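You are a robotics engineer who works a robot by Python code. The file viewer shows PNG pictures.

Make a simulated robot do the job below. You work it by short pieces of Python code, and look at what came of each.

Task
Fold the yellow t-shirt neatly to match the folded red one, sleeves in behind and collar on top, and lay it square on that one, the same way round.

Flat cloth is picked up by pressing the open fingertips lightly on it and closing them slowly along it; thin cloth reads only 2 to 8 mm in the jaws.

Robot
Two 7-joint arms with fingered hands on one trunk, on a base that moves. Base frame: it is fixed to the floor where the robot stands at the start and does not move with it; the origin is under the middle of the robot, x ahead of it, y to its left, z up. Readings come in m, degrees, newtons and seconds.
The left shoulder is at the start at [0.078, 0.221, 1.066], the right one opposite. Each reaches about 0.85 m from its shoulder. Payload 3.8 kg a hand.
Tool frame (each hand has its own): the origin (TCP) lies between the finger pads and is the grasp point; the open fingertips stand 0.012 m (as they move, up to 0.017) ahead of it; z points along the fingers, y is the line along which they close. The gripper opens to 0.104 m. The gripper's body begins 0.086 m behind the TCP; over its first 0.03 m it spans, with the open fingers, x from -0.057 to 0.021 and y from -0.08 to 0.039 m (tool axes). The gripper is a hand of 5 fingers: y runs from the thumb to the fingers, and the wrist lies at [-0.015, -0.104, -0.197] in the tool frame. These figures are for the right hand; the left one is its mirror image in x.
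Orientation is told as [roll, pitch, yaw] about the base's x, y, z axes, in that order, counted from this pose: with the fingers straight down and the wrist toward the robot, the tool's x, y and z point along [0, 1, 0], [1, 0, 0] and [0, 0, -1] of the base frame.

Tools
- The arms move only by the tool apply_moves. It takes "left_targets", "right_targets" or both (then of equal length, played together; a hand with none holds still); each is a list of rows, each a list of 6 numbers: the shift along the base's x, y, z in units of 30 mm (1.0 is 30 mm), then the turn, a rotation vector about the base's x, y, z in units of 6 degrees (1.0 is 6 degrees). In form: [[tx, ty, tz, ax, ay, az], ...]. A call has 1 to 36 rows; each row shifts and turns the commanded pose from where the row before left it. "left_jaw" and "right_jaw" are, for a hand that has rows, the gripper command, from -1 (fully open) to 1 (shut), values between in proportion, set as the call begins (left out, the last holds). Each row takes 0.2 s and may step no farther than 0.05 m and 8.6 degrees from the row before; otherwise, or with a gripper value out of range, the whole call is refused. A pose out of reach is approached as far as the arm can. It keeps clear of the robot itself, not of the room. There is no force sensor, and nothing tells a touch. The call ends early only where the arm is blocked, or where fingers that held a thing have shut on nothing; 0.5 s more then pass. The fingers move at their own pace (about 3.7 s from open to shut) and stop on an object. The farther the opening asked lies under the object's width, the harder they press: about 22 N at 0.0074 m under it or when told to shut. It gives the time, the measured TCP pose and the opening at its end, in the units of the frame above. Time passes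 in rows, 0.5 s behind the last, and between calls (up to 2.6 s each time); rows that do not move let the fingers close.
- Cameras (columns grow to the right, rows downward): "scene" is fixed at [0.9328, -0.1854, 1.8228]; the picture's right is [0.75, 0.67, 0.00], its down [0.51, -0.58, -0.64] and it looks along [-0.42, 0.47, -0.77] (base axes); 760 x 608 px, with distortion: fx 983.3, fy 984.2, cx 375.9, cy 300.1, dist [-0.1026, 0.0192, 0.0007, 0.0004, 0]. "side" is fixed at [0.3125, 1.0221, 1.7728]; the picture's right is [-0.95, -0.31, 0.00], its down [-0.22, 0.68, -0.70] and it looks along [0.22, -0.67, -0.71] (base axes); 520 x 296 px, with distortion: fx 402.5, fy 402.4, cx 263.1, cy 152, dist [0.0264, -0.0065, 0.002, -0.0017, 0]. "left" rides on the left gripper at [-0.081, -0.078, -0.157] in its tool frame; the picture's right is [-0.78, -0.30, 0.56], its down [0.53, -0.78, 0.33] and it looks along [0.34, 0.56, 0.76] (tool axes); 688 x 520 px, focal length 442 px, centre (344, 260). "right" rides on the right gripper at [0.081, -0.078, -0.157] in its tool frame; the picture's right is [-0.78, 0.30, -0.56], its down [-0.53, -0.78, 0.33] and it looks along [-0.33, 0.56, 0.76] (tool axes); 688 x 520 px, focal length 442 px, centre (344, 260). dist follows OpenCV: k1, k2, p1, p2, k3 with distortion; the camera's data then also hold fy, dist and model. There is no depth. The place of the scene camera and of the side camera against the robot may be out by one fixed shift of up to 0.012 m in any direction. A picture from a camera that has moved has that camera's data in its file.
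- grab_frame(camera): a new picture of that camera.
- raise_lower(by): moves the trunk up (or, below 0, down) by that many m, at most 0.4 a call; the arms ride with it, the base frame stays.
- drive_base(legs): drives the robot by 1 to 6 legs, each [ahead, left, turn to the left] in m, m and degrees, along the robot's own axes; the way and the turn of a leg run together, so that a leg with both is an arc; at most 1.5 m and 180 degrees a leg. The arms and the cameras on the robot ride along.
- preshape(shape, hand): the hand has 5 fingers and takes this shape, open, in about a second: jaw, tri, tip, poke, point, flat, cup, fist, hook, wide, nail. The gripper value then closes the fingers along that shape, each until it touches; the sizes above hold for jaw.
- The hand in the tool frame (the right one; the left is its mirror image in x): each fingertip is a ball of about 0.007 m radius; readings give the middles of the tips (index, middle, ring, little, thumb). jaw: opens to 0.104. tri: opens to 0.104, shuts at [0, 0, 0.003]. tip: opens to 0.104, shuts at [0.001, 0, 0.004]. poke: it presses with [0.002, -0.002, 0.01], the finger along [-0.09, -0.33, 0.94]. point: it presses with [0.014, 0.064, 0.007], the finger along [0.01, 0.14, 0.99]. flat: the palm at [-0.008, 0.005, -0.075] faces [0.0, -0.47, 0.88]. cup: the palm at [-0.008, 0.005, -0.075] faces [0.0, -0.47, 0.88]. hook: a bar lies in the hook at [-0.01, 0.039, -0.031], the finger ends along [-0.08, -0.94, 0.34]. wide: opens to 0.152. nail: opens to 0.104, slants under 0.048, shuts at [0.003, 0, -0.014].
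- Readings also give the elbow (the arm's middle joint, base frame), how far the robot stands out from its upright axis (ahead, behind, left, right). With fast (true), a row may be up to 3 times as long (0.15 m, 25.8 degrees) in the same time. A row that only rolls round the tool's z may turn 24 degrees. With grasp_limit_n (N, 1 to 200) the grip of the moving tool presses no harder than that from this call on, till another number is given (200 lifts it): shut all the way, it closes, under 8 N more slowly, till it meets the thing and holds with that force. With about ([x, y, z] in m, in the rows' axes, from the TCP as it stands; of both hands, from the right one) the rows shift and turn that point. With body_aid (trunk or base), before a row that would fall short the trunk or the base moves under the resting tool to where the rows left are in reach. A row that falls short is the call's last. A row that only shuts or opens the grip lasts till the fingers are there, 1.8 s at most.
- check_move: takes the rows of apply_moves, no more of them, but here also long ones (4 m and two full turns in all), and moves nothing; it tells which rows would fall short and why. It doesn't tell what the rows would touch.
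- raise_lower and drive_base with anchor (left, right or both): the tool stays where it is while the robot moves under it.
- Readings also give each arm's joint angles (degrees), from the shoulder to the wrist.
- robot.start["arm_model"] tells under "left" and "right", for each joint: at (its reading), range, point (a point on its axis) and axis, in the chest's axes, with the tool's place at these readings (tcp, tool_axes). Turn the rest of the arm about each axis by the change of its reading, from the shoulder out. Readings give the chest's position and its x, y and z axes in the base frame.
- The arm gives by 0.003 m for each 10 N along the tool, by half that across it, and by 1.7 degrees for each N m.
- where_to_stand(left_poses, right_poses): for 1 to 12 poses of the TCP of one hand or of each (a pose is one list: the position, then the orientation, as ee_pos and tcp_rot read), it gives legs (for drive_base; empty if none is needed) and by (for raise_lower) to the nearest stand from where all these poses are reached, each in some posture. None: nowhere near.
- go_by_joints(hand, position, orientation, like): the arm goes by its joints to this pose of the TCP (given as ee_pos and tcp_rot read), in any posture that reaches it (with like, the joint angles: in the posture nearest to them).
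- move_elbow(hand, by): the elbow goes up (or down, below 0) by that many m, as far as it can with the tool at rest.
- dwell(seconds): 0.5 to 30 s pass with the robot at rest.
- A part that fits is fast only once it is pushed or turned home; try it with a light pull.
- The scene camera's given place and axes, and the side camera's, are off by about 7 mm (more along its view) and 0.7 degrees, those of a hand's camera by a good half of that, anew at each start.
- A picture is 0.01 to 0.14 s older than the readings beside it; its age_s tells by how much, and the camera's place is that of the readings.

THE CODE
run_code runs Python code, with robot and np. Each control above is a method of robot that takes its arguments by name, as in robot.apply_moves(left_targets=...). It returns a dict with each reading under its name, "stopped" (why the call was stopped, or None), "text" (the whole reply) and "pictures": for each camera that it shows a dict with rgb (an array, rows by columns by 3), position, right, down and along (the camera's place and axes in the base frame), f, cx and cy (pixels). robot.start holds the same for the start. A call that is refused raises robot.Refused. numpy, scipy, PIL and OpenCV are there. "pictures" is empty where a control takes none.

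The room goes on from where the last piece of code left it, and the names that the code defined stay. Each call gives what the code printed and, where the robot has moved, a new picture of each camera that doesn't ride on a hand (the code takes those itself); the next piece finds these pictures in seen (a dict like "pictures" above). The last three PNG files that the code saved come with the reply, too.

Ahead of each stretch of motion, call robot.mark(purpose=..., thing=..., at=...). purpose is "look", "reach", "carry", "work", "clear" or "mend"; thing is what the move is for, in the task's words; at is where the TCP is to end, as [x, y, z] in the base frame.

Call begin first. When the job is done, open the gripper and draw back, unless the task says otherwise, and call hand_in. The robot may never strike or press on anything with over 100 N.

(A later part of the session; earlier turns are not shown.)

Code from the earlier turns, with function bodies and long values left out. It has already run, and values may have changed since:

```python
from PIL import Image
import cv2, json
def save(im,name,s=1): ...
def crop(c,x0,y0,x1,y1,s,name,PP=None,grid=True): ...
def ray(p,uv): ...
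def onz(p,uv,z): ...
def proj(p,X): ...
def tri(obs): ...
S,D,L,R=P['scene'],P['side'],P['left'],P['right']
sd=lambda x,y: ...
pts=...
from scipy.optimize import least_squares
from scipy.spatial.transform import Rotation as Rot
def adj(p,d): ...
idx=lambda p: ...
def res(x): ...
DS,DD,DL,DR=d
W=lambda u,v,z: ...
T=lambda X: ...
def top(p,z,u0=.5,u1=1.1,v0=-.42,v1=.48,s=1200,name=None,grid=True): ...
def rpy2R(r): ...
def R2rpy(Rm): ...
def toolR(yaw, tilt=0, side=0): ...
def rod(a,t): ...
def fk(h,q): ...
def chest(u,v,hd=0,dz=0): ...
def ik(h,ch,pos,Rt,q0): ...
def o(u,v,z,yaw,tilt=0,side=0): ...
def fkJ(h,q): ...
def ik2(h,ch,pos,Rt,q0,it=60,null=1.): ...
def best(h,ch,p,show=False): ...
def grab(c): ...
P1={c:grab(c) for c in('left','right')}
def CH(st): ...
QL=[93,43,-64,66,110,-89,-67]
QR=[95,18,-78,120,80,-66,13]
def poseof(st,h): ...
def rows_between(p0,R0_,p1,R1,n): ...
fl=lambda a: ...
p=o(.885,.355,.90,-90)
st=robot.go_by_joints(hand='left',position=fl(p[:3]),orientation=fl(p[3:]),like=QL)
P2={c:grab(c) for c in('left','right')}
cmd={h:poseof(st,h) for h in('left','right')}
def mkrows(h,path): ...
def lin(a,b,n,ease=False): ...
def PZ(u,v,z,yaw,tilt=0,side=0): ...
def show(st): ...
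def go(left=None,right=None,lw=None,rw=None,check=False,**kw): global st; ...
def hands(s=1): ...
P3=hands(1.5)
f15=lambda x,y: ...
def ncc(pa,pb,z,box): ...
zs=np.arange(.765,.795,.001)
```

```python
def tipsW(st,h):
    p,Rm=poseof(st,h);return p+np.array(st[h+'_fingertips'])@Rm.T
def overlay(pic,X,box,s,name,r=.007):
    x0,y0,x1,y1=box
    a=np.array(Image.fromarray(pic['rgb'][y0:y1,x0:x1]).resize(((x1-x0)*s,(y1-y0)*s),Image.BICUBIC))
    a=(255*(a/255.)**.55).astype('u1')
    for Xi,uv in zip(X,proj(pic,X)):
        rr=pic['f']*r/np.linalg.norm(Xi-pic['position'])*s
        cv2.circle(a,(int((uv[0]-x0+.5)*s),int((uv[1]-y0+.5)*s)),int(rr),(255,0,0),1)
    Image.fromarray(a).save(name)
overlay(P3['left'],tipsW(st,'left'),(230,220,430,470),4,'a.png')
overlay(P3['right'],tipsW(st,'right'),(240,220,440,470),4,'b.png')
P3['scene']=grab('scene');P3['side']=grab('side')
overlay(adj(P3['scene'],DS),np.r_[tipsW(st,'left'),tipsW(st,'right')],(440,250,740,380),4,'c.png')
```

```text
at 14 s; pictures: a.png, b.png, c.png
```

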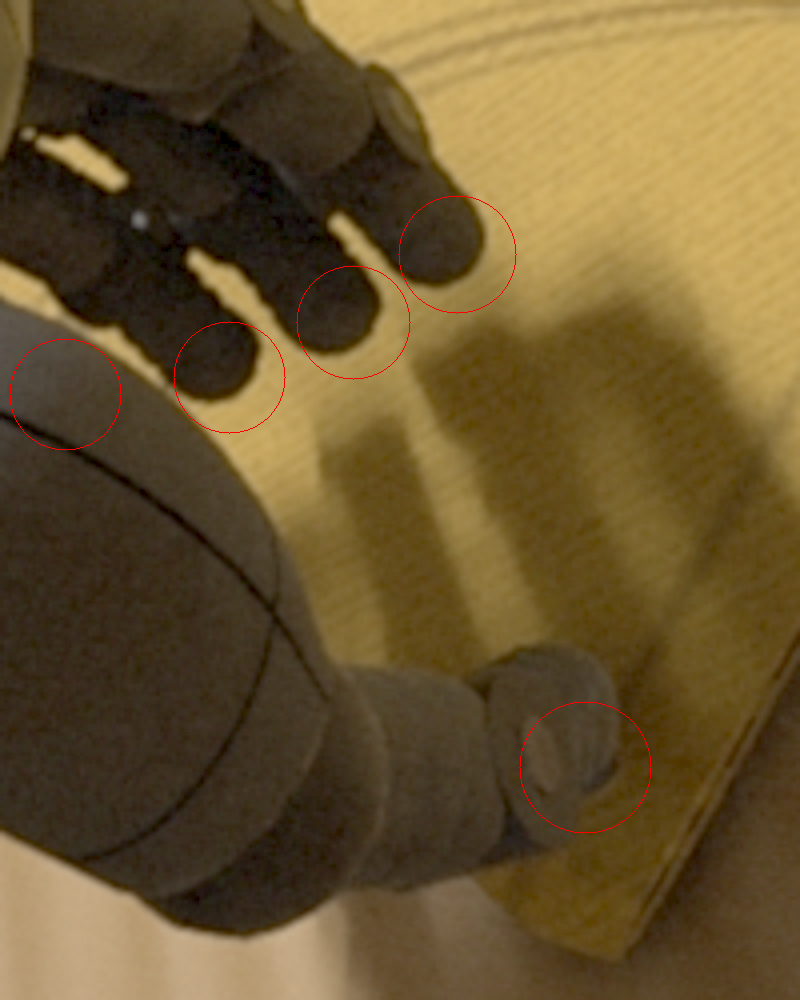

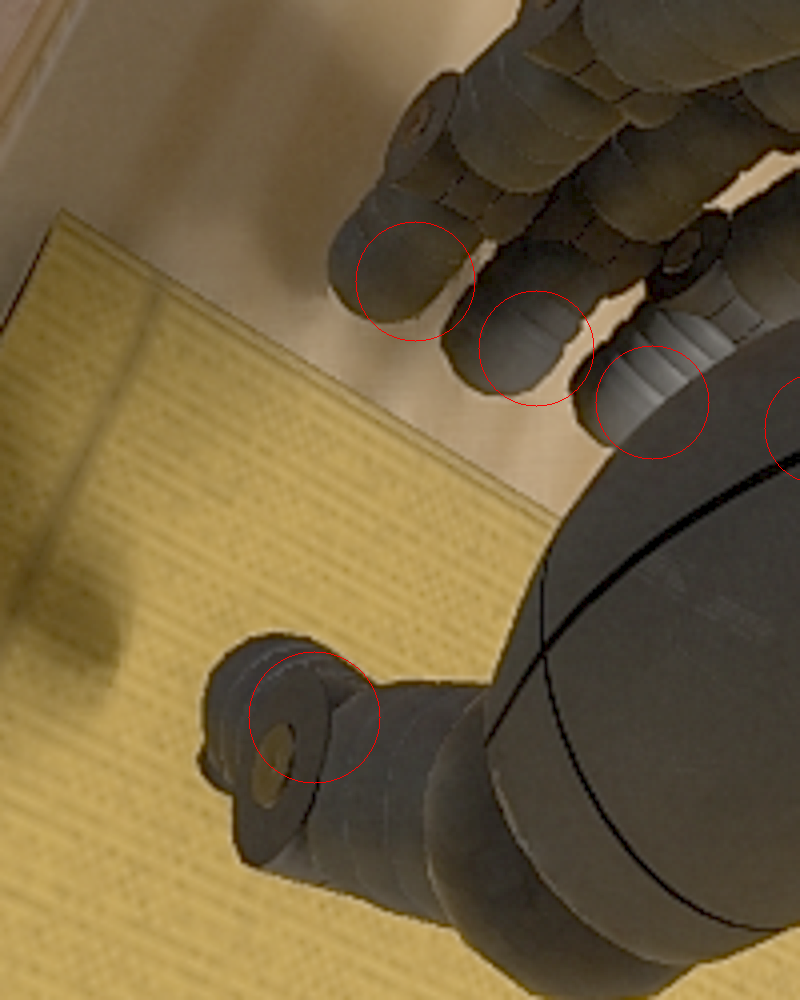

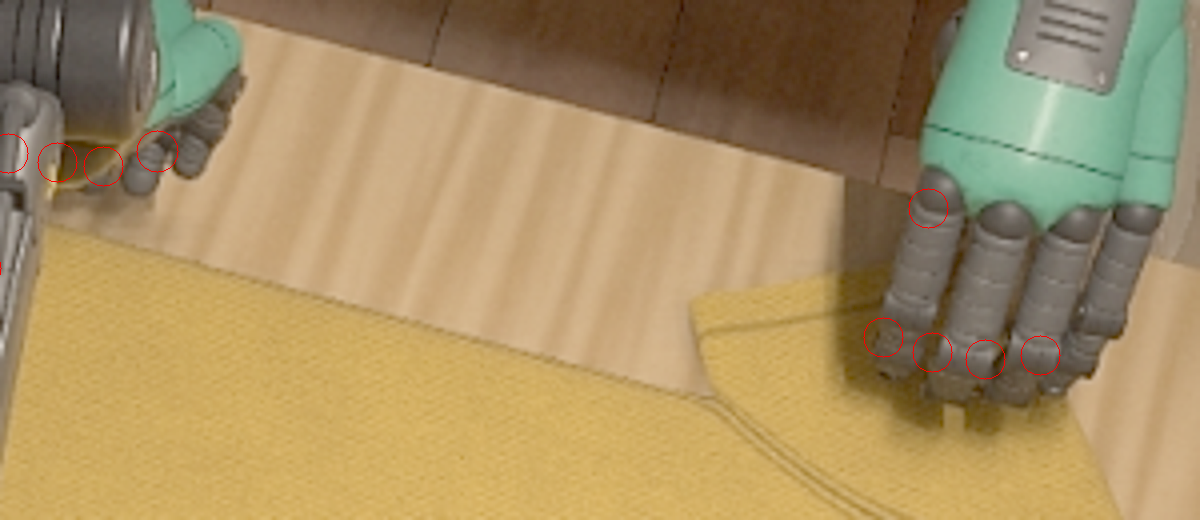

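```python
def toolof(pic,h):
    # tool pose from the told camera pose
    Rc=np.array([pic['right'],pic['down'],pic['along']]).T
    return Rc@MR[h].T, np.array(pic['position'])-Rc@MR[h].T@MP[h]
MR={};MP={}
for h in('left','right'):
    p,Rm=poseof(st,h);pic=P3[h];MR[h]=Rm.T@np.array([pic['right'],pic['down'],pic['along']]).T;MP[h]=Rm.T@(pic['position']-p)
z4=lambda x,y,x0,y0:(x0+(x+.5)/4-.5,y0+(y+.5)/4-.5)
views={'S':S,'D':D,'L0':L,'R0':R,'L1':P1['left'],'R1':P1['right'],'L2':P2['left'],'R2':P2['right'],'L3':P3['left'],'R3':P3['right']}
nm={id(S):'S',id(D):'D',id(L):'L0',id(R):'R0'}
OB={k:[(nm[id(p)],uv) for p,uv in o_] for k,o_ in pts.items() if k not in('redNL','redFL')}
OB['hemL']+=[('R2',(198.5,317.5)),('R3',z4(62,210,240,220))]
OB['tabNL']=[('S',(447.5,241.5)),('R2',(260,184)),('R3',f15(468,179))]
OB['pitL']+=[('L2',(487,265.5)),('L3',f15(664,331)),('R1',(141,255)),('R2',(481.5,468))]
OB['pitR']+=[('L2',(336,21.5))]
OB['cuffL']=[('S',(612,325)),('L2',(533.5,296.5)),('L3',f15(746,384)),('R1',(100,247))]
OB['tipL']=[('S',(683,311.5)),('L2',(447,451)),('L3',f15(578,689)),('R1',(99.5,153)),('L1',(582,59))]
OB['shL']+=[('L2',(312,339)),('R1',(229,177))]
OB['colL']+=[('R1',(297,195))]
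OB['tabFL']=[('R1',(149,75)),('L1',(499,13))]
TIPS={'left':np.array(st['left_fingertips']),'right':np.array(st['right_fingertips'])}
TO=[('L3','left',0,z4(437,238,230,220)),('L3','left',1,z4(331,305,230,220)),('L3','left',2,z4(210,352,230,220)),('L3','left',4,z4(565,745,230,220)),
    ('R3','right',0,z4(381,270,240,220)),('R3','right',1,z4(496,342,240,220)),('R3','right',2,z4(623,396,240,220)),('R3','right',4,z4(262,705,240,220)),
    ('S','right',2,z4(140,179,440,250)),('S','right',3,z4(191,160,440,250))]
hv=[k for k in views if k[0] in'LR'];ks=list(OB)
def unpack(x):
    i=0;o_={}
    for k in['S','D','left','right']+hv: o_[k]=x[i:i+6];i+=6
    o_['zt']=x[i];o_['X']=x[i+1:].reshape(-1,3);return o_
def handcam(pic,h,m,e=np.zeros(6)):
    Rt,pt=toolof(pic,h);Rt=Rot.from_rotvec(e[3:]).as_matrix()@Rt;pt=pt+e[:3]
    Rc=Rt@Rot.from_rotvec(m[3:]).as_matrix()@MR[h];q=dict(pic)
    q['position']=pt+Rt@(MP[h]+m[:3]);q['right'],q['down'],q['along']=Rc.T;q['T']=(pt,Rt);return q
def camsof(u):
    c={'S':adj(S,u['S']),'D':adj(D,u['D'])}
    for k in hv:
        h='left' if k[0]=='L' else 'right';c[k]=handcam(views[k],h,u[h],u[k])
    return c
def res2(x):
    u=unpack(x);c=camsof(u);r=[]
    for k,X in zip(ks,u['X']):
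        for v,uv in OB[k]: r+=list((proj(c[v],X)[0]-uv)/(.7 if v=='D' else 1.2))
        if k.startswith('tab'): r.append((X[2]-u['zt'])/.002)
        elif not k.startswith('red'): r.append((X[2]-u['zt']-.004)/.0015)
    for v,h,i,uv in TO:
        pt,Rt=c[h[0].upper()+'3']['T'];r+=list((proj(c[v],pt+Rt@TIPS[h][i])[0]-uv)/(3 if i==4 else 1.5))
    for k in('S','D'): r+=list(u[k][:3]/.007)+list(u[k][3:]/np.radians(.5))
    for k in('left','right'): r+=list(u[k][:3]/.003)+list(u[k][3:]/np.radians(.3))
    for k in hv: r+=list(u[k][:3]/.003)+list(u[k][3:]/np.radians(.35))
    for a,b in(('L0','L1'),('R0','R1'),('L2','L3'),('R2','R3')): r+=list((u[a]-u[b])[:3]/.001)+list((u[a]-u[b])[3:]/np.radians(.15))
    return np.array(r)
X0=np.array([tri([(views[v],uv) for v,uv in OB[k]])[0] for k in ks])
sol=least_squares(res2,np.r_[np.zeros(6*(4+len(hv))),.776,X0.ravel()],x_scale=.01)
u=unpack(sol.x);print(sol.cost,len(sol.fun)-len(sol.x),'zt',u['zt'])
for k in['S','D','left','right']+hv: print(k,(T(u[k][:3])*1000 if k not in('left','right') else u[k][:3]*1000).round(1),np.degrees(u[k][3:]).round(2))
for k,X in zip(ks,u['X']): print(k,T(X).round(4))
CAL=u
```

```text
41.85000458246267 123 zt 0.7771614081154683
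S [-3.7 -1.2  0.4] [-0.21  0.3   0.21]
D [-0.8 -5.7 -2.9] [0.1  0.1  0.24]
left [-2.5 -3.5 -3.3] [ 0.56 -0.21 -0.06]
right [-5.1  2.4  2.6] [-0.32 -0.09  0.3 ]
L0 [-3.8  2.2 -0.1] [-0.22  0.18  0.29]
R0 [ 1.6 -0.2  0.2] [ 0.07 -0.11 -0.19]
L1 [-3.7  1.6 -0.2] [-0.23  0.18  0.19]
R1 [2.  0.5 0.2] [ 0.18 -0.12 -0.09]
L2 [-3.1 -0.4  0.9] [ 0.14 -0.03 -0.26]
R2 [ 5.2 -1.  -0.7] [-0.01 -0.06 -0.1 ]
L3 [-2.7 -0.2  1. ] [ 0.12 -0.03 -0.23]
R3 [ 5.3 -1.3 -0.9] [-0.02 -0.07 -0.13]
hemL [0.5636 0.3036 0.7816]
hemR [ 0.5635 -0.0278  0.7811]
pitR [ 0.8248 -0.0296  0.7809]
pitL [0.8246 0.3064 0.7814]
slvR_low [ 0.811  -0.065   0.7816]
slvR_up [ 0.9    -0.1212  0.7812]
shR [ 9.738e-01 -8.000e-04  7.808e-01]
shL [0.9729 0.2794 0.78  ]
colL [1.0145 0.1905 0.7805]
colR [1.014  0.0822 0.7808]
tabNL [0.5542 0.422  0.7767]
tabNR [ 0.5546 -0.3667  0.7772]
tabFR [ 1.0321 -0.3668  0.7777]
redcolN [ 0.612  -0.2608  0.8109]
redcolF [ 0.7117 -0.2593  0.8102]
cuffL [0.8107 0.3403 0.7823]
tipL [0.9011 0.3981 0.7815]
tabFL [1.0336 0.4194 0.7773]
at 14 s; pictures: none, as the robot has not moved
```

```python
DS,DD=CAL['S'],CAL['D']
go(lin(cmd['left'],PZ(.886,.349,.788,-90),5,True),lin(cmd['right'],PZ(.583,.276,.789,90),5,True))
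P4=hands(1.5)
```

```text
t 15.3 stopped None
left uvz [0.886  0.3488 0.7961] err mm [ 0.  -0.2  8.1] rot err [-0.1 -0.4  0.1] w 0.0457 q [ 82.  42. -65.  64. 106. -80. -74.]
   tips [[-0.0057, 0.0281, 0.0036], [0.0106, 0.0282, 0.0029], [0.0273, 0.0304, 0.0004], [0.0424, 0.0334, -0.0118], [-0.0001, -0.032, 0.0029]]
right uvz [0.5827 0.2767 0.7925] err mm [-0.3  0.7  3.5] rot err [ 0.2  0.1 -0. ] w 0.0382 q [ 84.  20. -88. 121.  64. -58.  12.]
   tips [[0.0061, 0.0248, 0.0044], [-0.0109, 0.0251, 0.0025], [-0.0273, 0.025, -0.0002], [-0.0425, 0.0262, -0.0121], [-0.0013, -0.0259, 0.0015]]
at 15 s; pictures: scene, side, l.png, r.png
```

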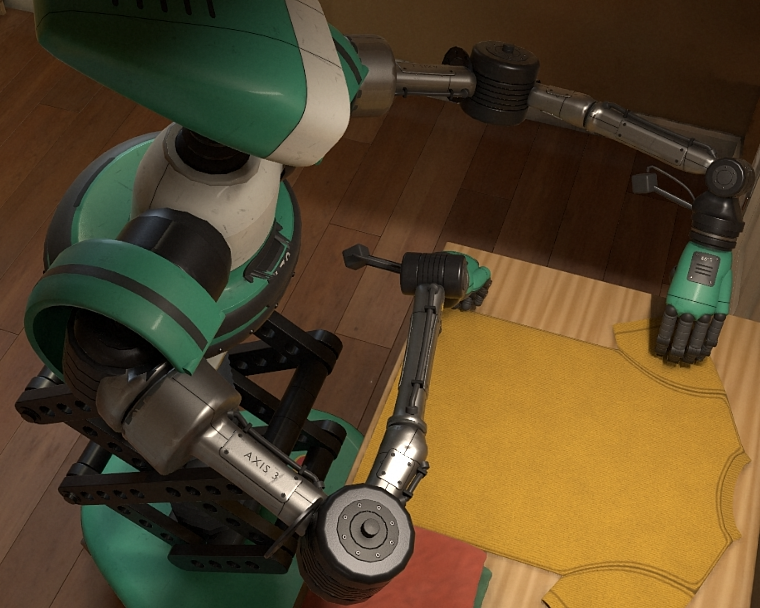

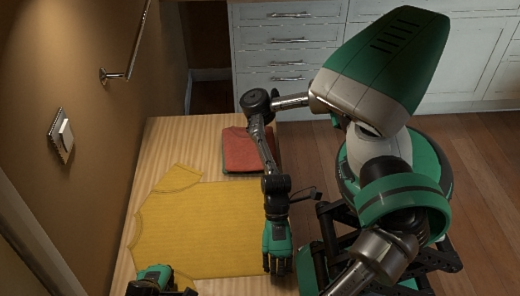

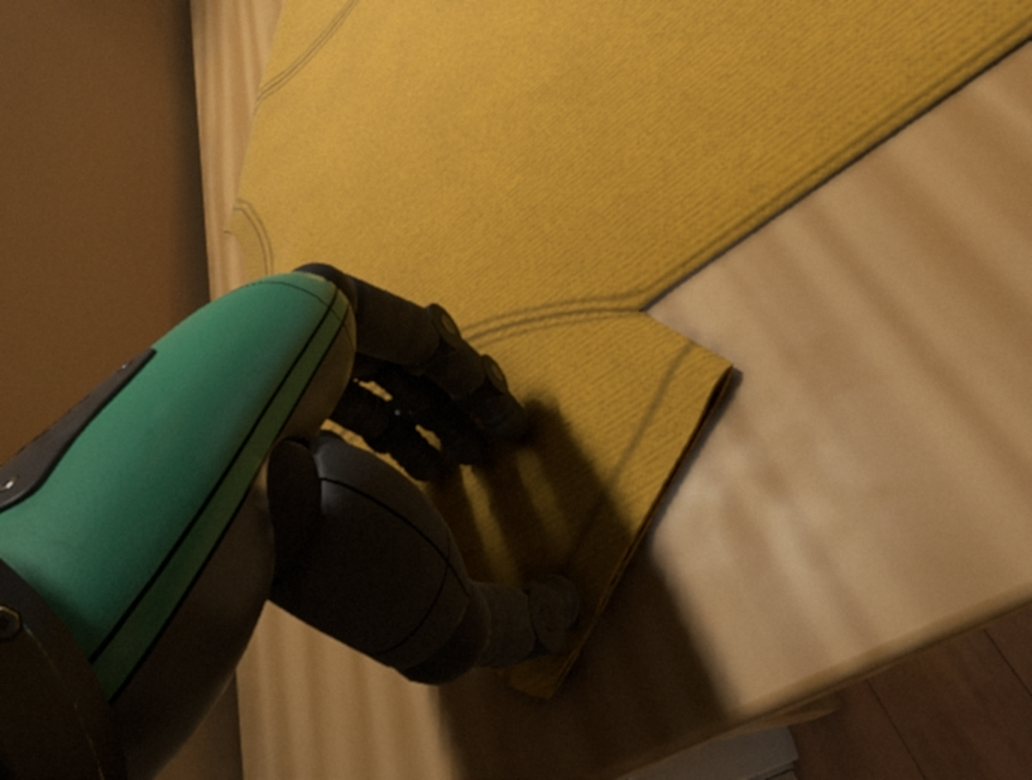

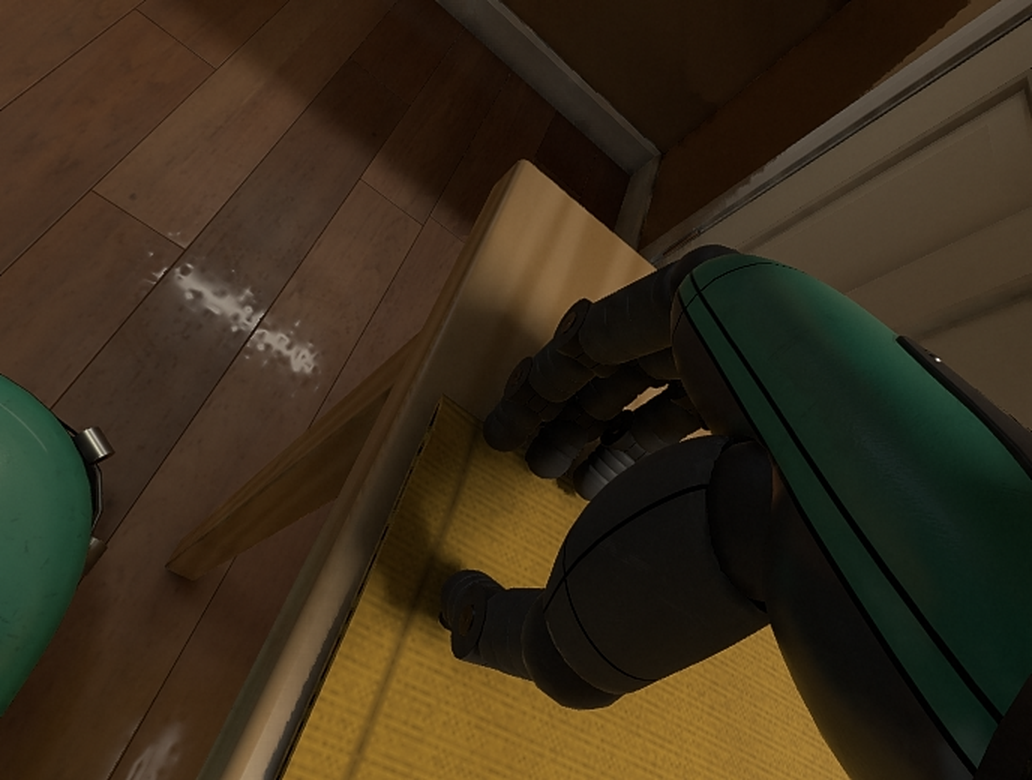

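```python
robot.mark(purpose="work",thing="yellow t-shirt, pinch left sleeve and hem corner",at=fl(W(.886,.329,.793)))
pl=[PZ(.886,.349-.020*min(1,i/8),.7925,-90) for i in range(1,11)]
pr=[PZ(.583,.276-.016*min(1,i/6.5),.7895,90) for i in range(1,11)]
go(pl,pr,lw=0,rw=0)
P5=hands(1.5)
```

```text
t 17.8 stopped None
left uvz [0.8857 0.3291 0.7969] err mm [-0.3  0.1  4.4] rot err [-0.1 -0.1  0.1] w 0.0 q [ 82.  40. -65.  66. 106. -80. -71.]
   tips [[-0.0051, 0.0033, 0.005], [0.0119, 0.0008, 0.004], [0.0264, 0.0002, 0.0011], [0.0428, 0.0029, -0.0121], [0.0012, -0.0103, 0.0039]]
right uvz [0.5828 0.2612 0.7925] err mm [-0.2  1.2  3. ] rot err [ 0.5  0.  -0. ] w 0.0068 q [ 84.  23. -88. 124.  65. -58.  11.]
   tips [[0.0071, 0.011, 0.0043], [-0.011, 0.0082, 0.0032], [-0.0265, 0.0062, 0.0013], [-0.0433, 0.0074, -0.0119], [0.001, -0.0009, -0.0012]]
at 18 s; pictures: scene, side, l.png, r.png
```

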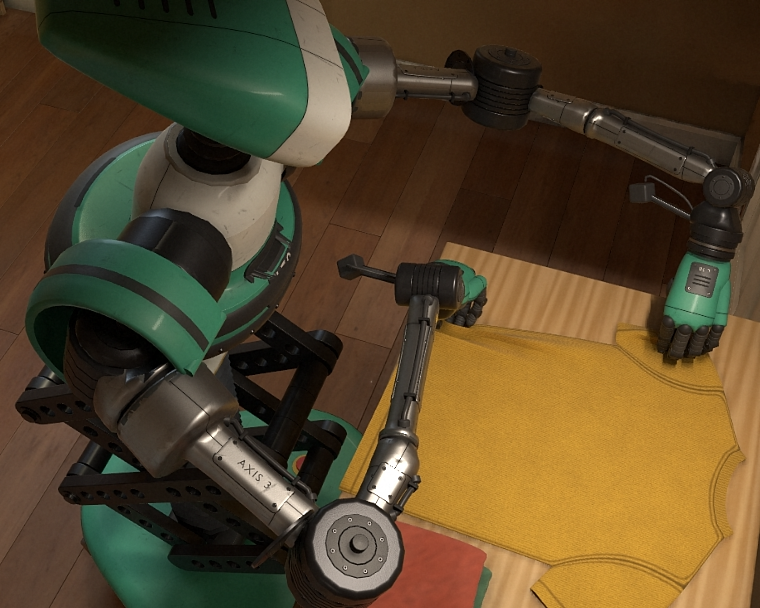

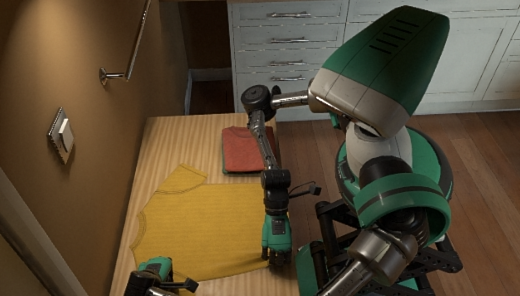

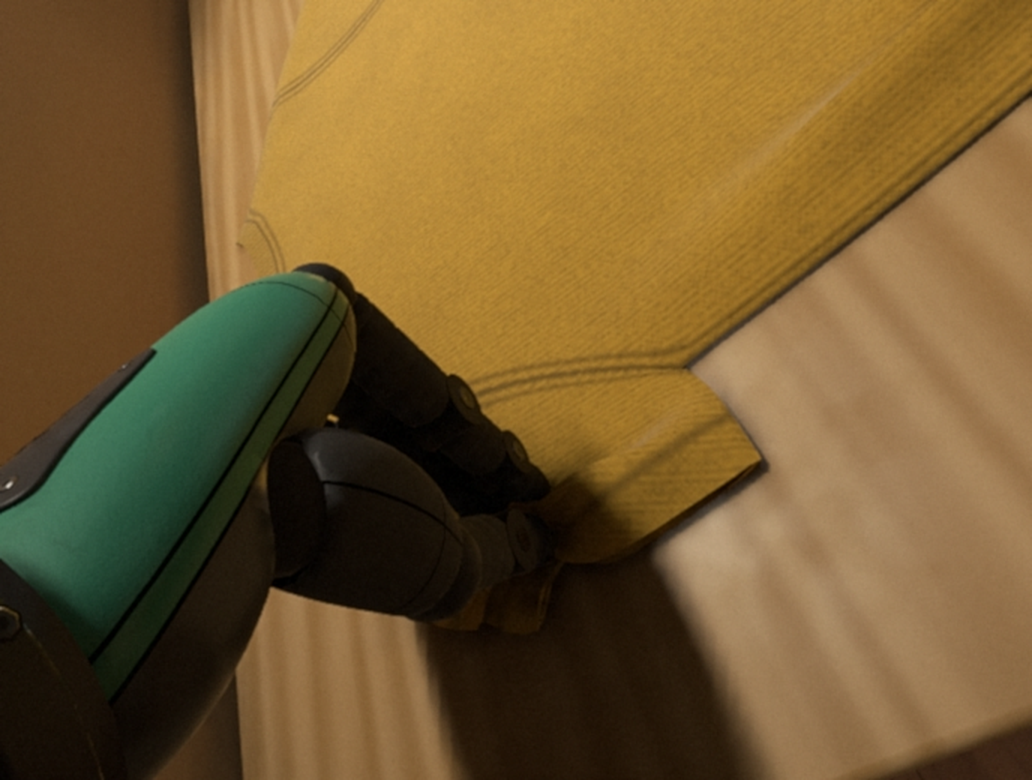

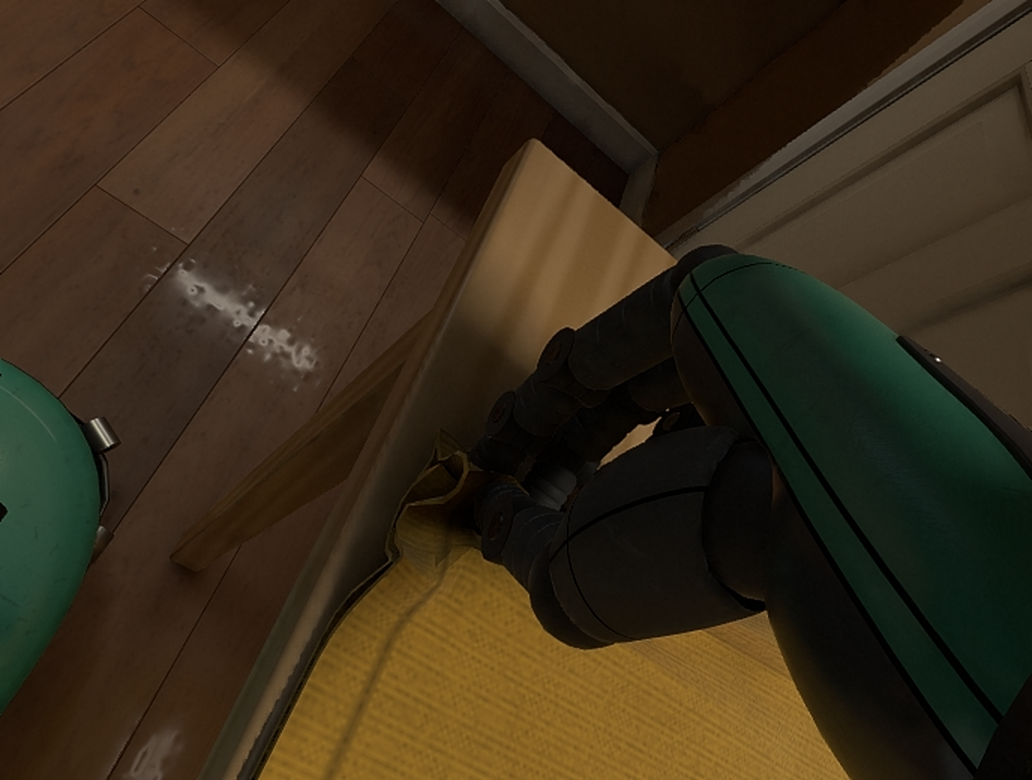

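```python
def zoom(pic,box,s,name,g=.5):
    x0,y0,x1,y1=box
    a=np.array(Image.fromarray(pic['rgb'][y0:y1,x0:x1]).resize(((x1-x0)*s,(y1-y0)*s),Image.BICUBIC))
    a=(255*(a/255.)**g).astype('u1')
    if name: Image.fromarray(a).save(name)
    return a
a=zoom(P5['left'],(270,250,520,450),3,None);b=zoom(P5['right'],(220,240,470,440),3,None)
Image.fromarray(np.hstack([a,b])).save('a.png')
def tops(z=.781,box=(.5,1.08,-.2,.48),s=1300):
    sc=adj(grab('scene'),DS);sd_=adj(grab('side'),DD)
    top(sc,z,*box,s,'b.png');top(sd_,z,*box,s,'c.png');return sc,sd_
tops();
```

```text
at 19 s; pictures: a.png, b.png, c.png
```

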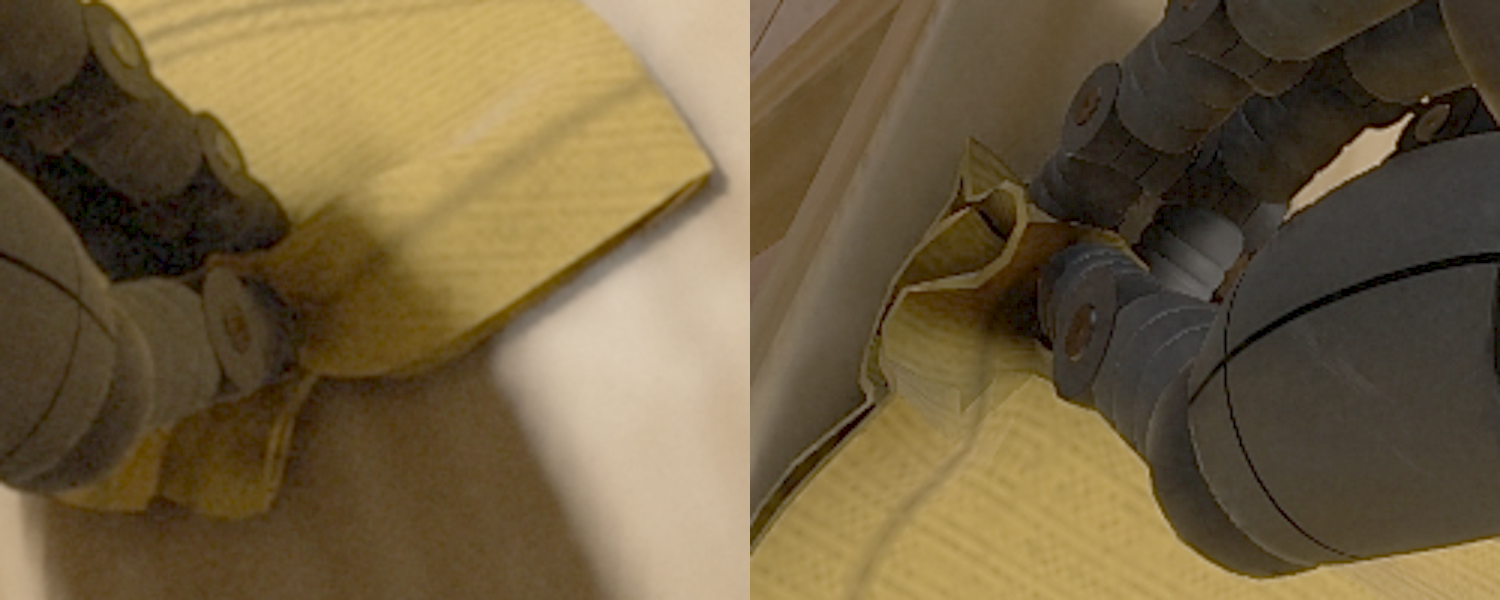

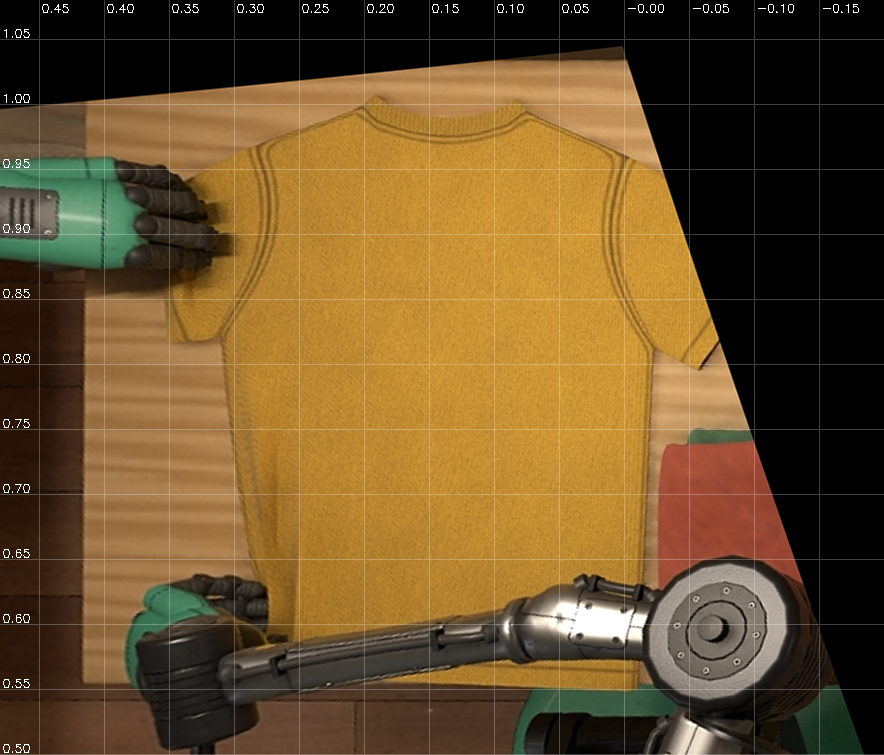

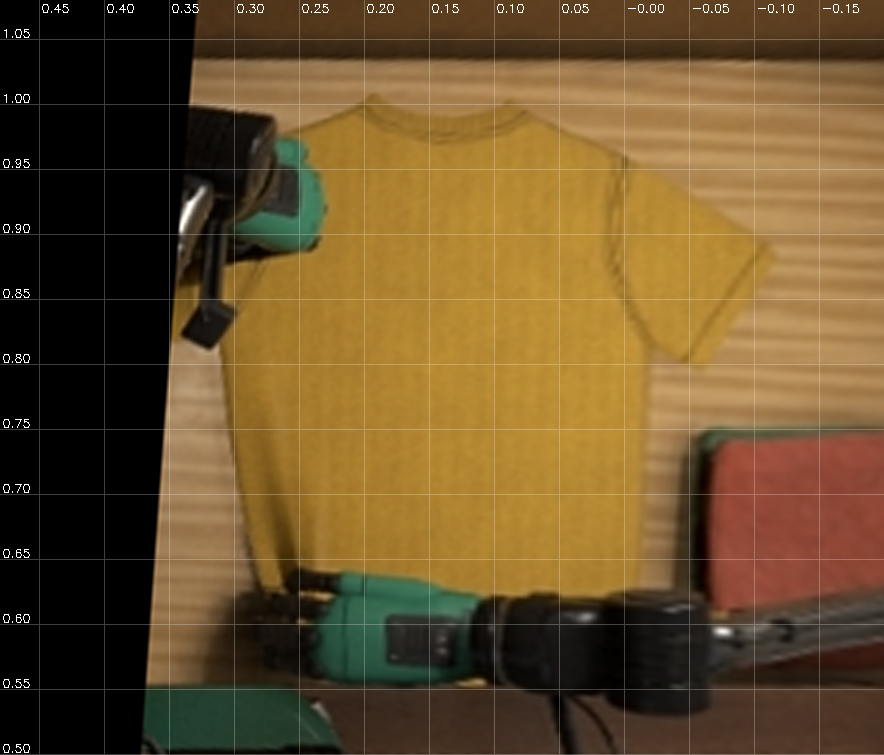

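```python
from scipy.interpolate import PchipInterpolator as PC
def spl(keys,n,ease=False):
    K=np.array([list(k)+[0]*(6-len(k)) for k in keys],float);f=PC(np.linspace(0,1,len(K)),K)
    s=np.arange(1,n+1)/n
    if ease: s=(1-np.cos(np.pi*s))/2
    return [PZ(*f(x)) for x in s]
robot.mark(purpose="work",thing="yellow t-shirt, fold left side in",at=fl(W(.878,.128,.80)))
pl=spl([(.886,.329,.7925,-90,0),(.885,.315,.825,-90,0),(.884,.28,.865,-90,-3),(.882,.232,.885,-90,-8)],10)
pr=spl([(.583,.260,.7895,90,0),(.583,.259,.803,90,0),(.583,.254,.818,90,5),(.583,.244,.828,90,12)],10)
go(pl,pr)
P6=hands(1.5)
```

```text
t 21.1 stopped None
left uvz [0.8827 0.2314 0.885 ] err mm [ 0.7 -0.6 -0. ] rot err [0.  0.2 0. ] w 0.0 q [ 94.  29. -68.  70.  99. -85. -52.]
   tips [[-0.0054, 0.0035, 0.0044], [0.0095, 0.0023, 0.0042], [0.0264, 0.0002, 0.0011], [0.0428, 0.0029, -0.0121], [0.0012, -0.0103, 0.0039]]
right uvz [0.5831 0.2436 0.8281] err mm [ 0.1 -0.4  0.1] rot err [-0.1  0.1 -0.1] w 0.0034 q [ 80.  35. -83. 132.  67. -49.   6.]
   tips [[0.0095, 0.009, 0.0045], [-0.0099, 0.008, 0.0029], [-0.0286, 0.0032, 0.0001], [-0.043, 0.0048, -0.0119], [-0.0003, -0.0018, -0.0014]]
at 21 s; pictures: scene, side, l.png, r.png
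```

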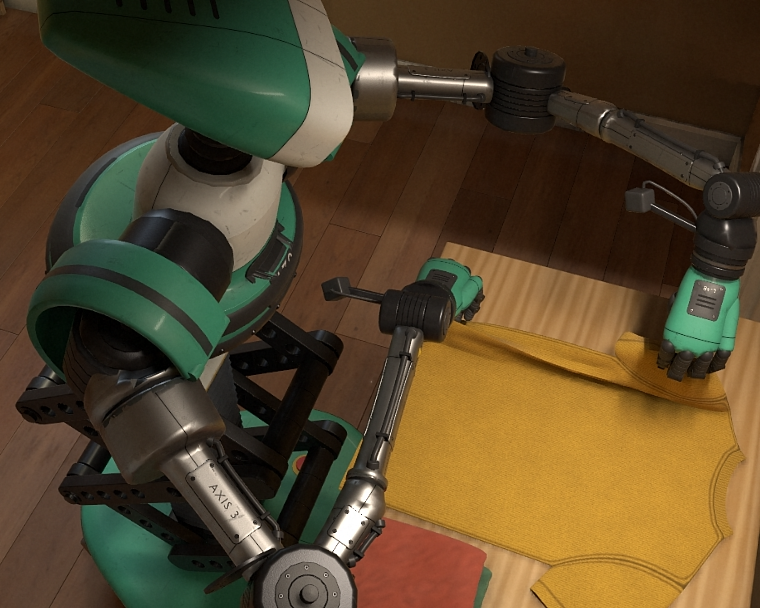

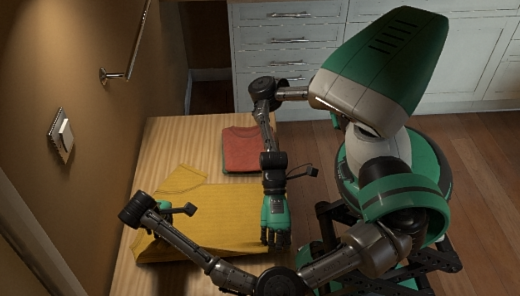

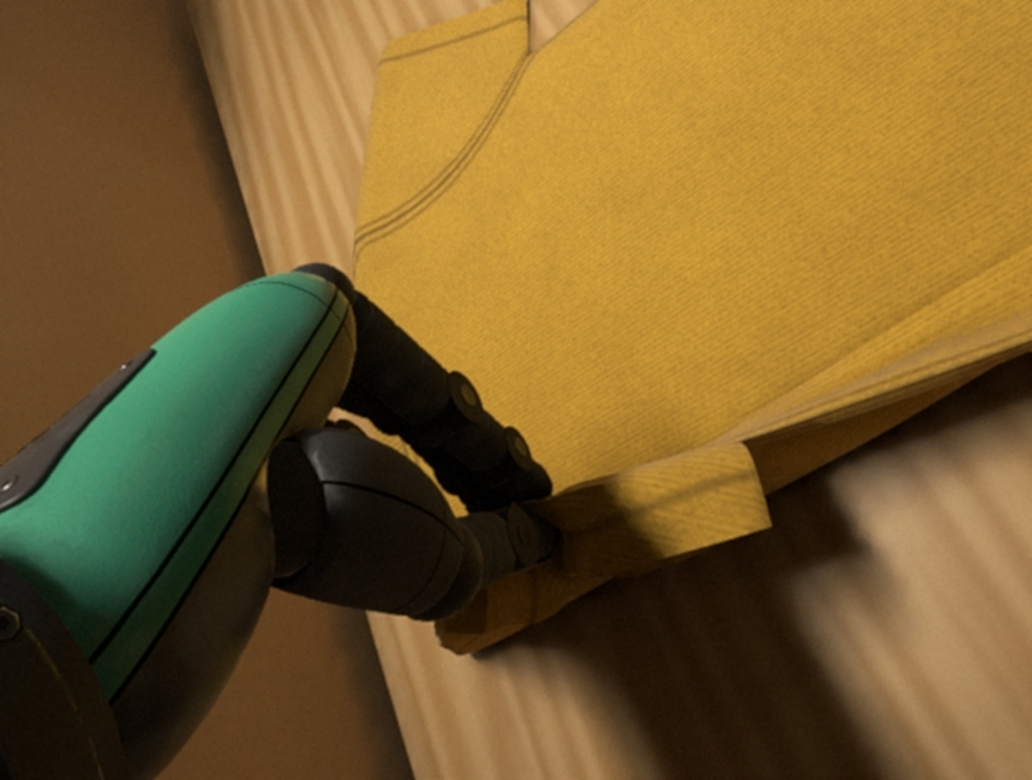

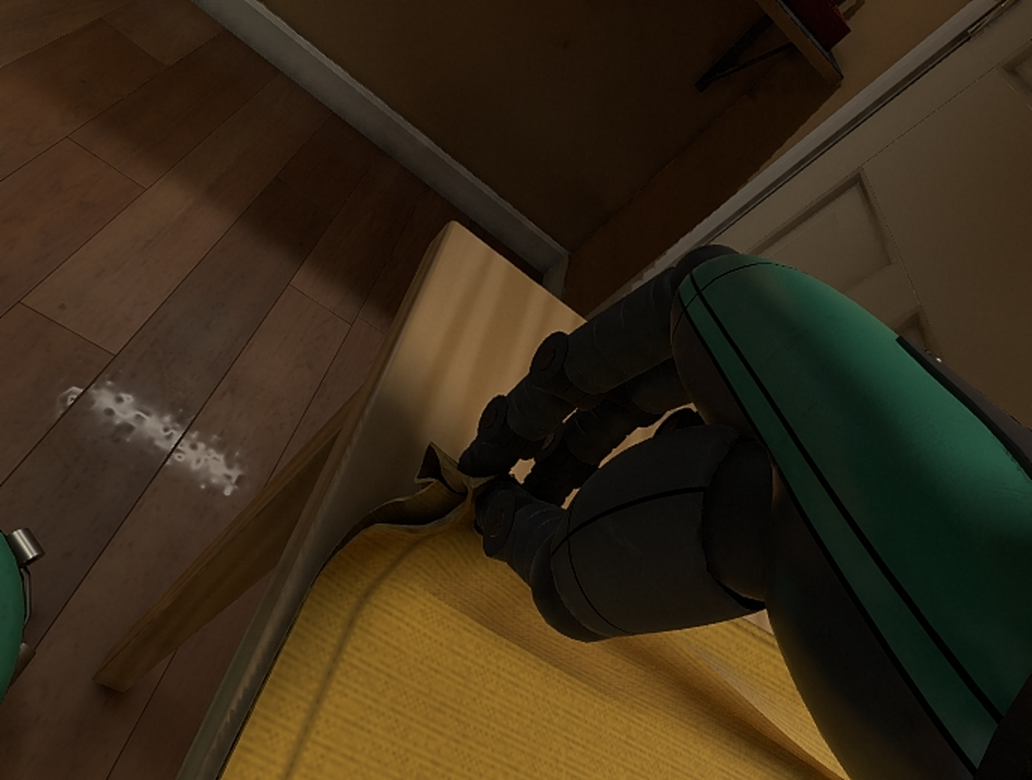

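```python
sc,sd_=tops()
a=zoom(sc,(400,260,760,470),3,None,.8);b=zoom(sd_,(120,200,300,296),6,None,.7)
Image.fromarray(np.vstack([a,b])).save('a.png')
```

```text
at 22 s; pictures: b.png, c.png, a.png
```

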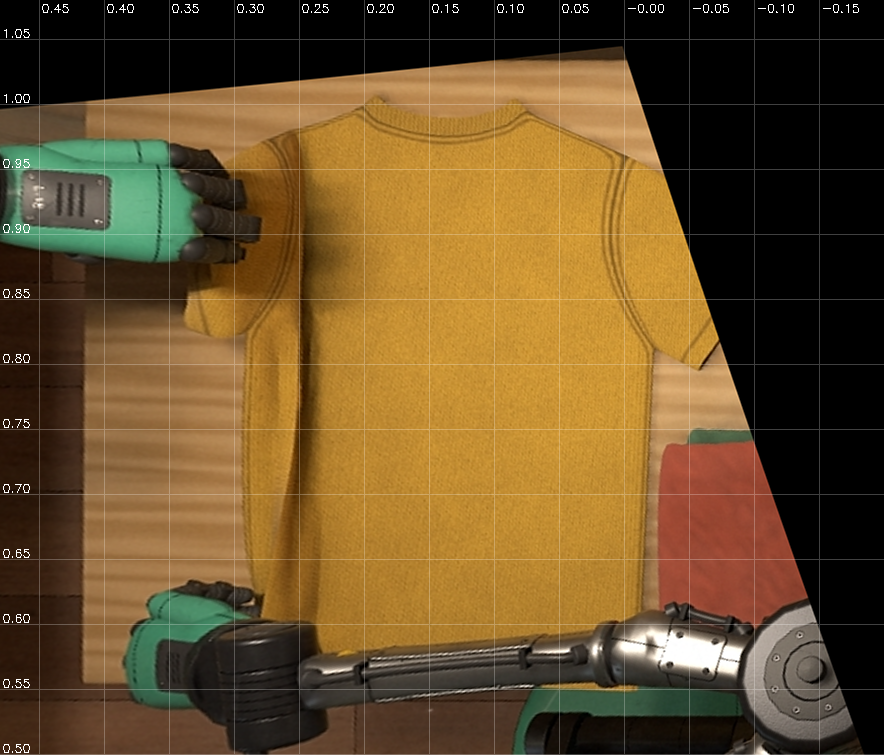

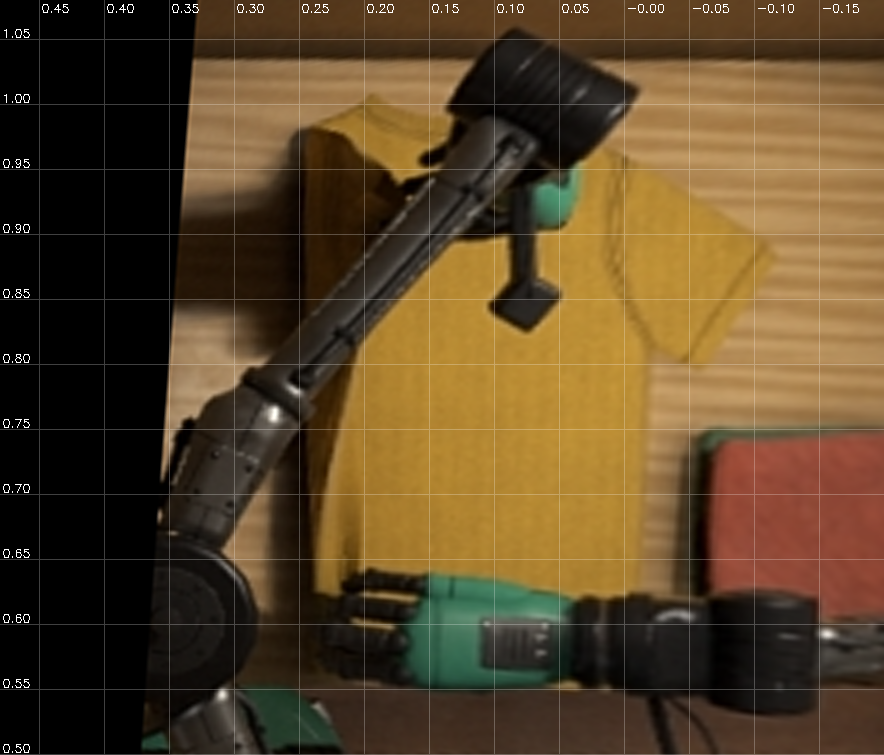

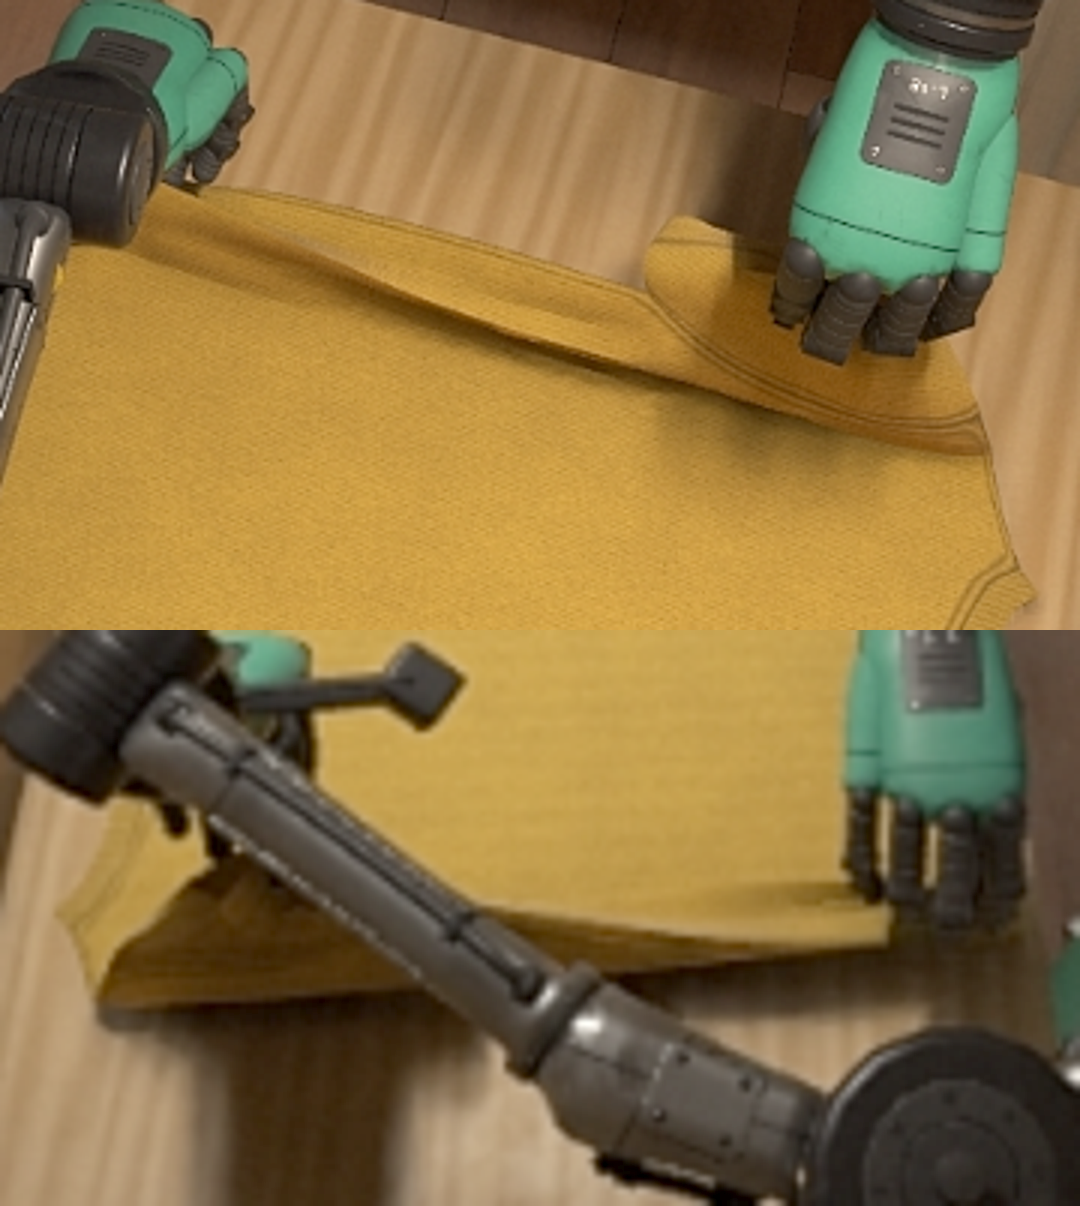

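```python
pl=spl([(.882,.232,.885,-90,-8),(.880,.19,.872,-90,-16),(.878,.152,.842,-90,-24),(.876,.128,.808,-90,-30)],10)
pr=spl([(.583,.244,.828,90,12),(.582,.232,.825,90,20),(.581,.221,.816,90,28),(.580,.212,.805,90,35)],10)
go(pl,pr,check=True)
go(pl,pr)
P7=hands(1.5)
sc=adj(grab('scene'),DS);sd_=adj(grab('side'),DD)
Image.fromarray(np.hstack([top(sc,.785,.52,1.05,-.05,.35,1500),top(sd_,.785,.52,1.05,-.05,.35,1500)])).save('a.png')
```

```text
every row is in reach
left fingertips at the last pose, as now bent (base frame): [[0.755, 0.451, 0.803], [0.769, 0.457, 0.804], [0.786, 0.464, 0.807], [0.803, 0.463, 0.818], [0.757, 0.465, 0.81]]
right fingertips at the last pose, as now bent (base frame): [[0.443, 0.423, 0.807], [0.462, 0.43, 0.807], [0.48, 0.431, 0.807], [0.495, 0.432, 0.818], [0.455, 0.416, 0.805]]
t 24.1 stopped None
left uvz [0.8769 0.1285 0.8075] err mm [ 0.9  0.5 -0.5] rot err [ 0.1 -0.2 -0.2] w 0.0 q [ 96.   3. -83.  52.  84. -86. -42.]
   tips [[-0.0054, 0.0035, 0.0044], [0.0095, 0.0023, 0.0042], [0.0264, 0.0002, 0.0011], [0.0428, 0.0029, -0.0121], [0.0012, -0.0103, 0.0039]]
right uvz [0.5801 0.2114 0.8047] err mm [ 0.1 -0.6 -0.3] rot err [-0.1 -0.1  0. ] w 0.0017 q [ 69.  54. -89. 134.  90. -15. -36.]
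   tips [[0.0027, 0.0098, 0.0041], [-0.0129, 0.0092, 0.0036], [-0.0289, 0.0018, -0.0004], [-0.0419, 0.0037, -0.0121], [-0.0032, 0.0002, 0.0001]]
at 24 s; pictures: scene, side, l.png, r.png, a.png
```

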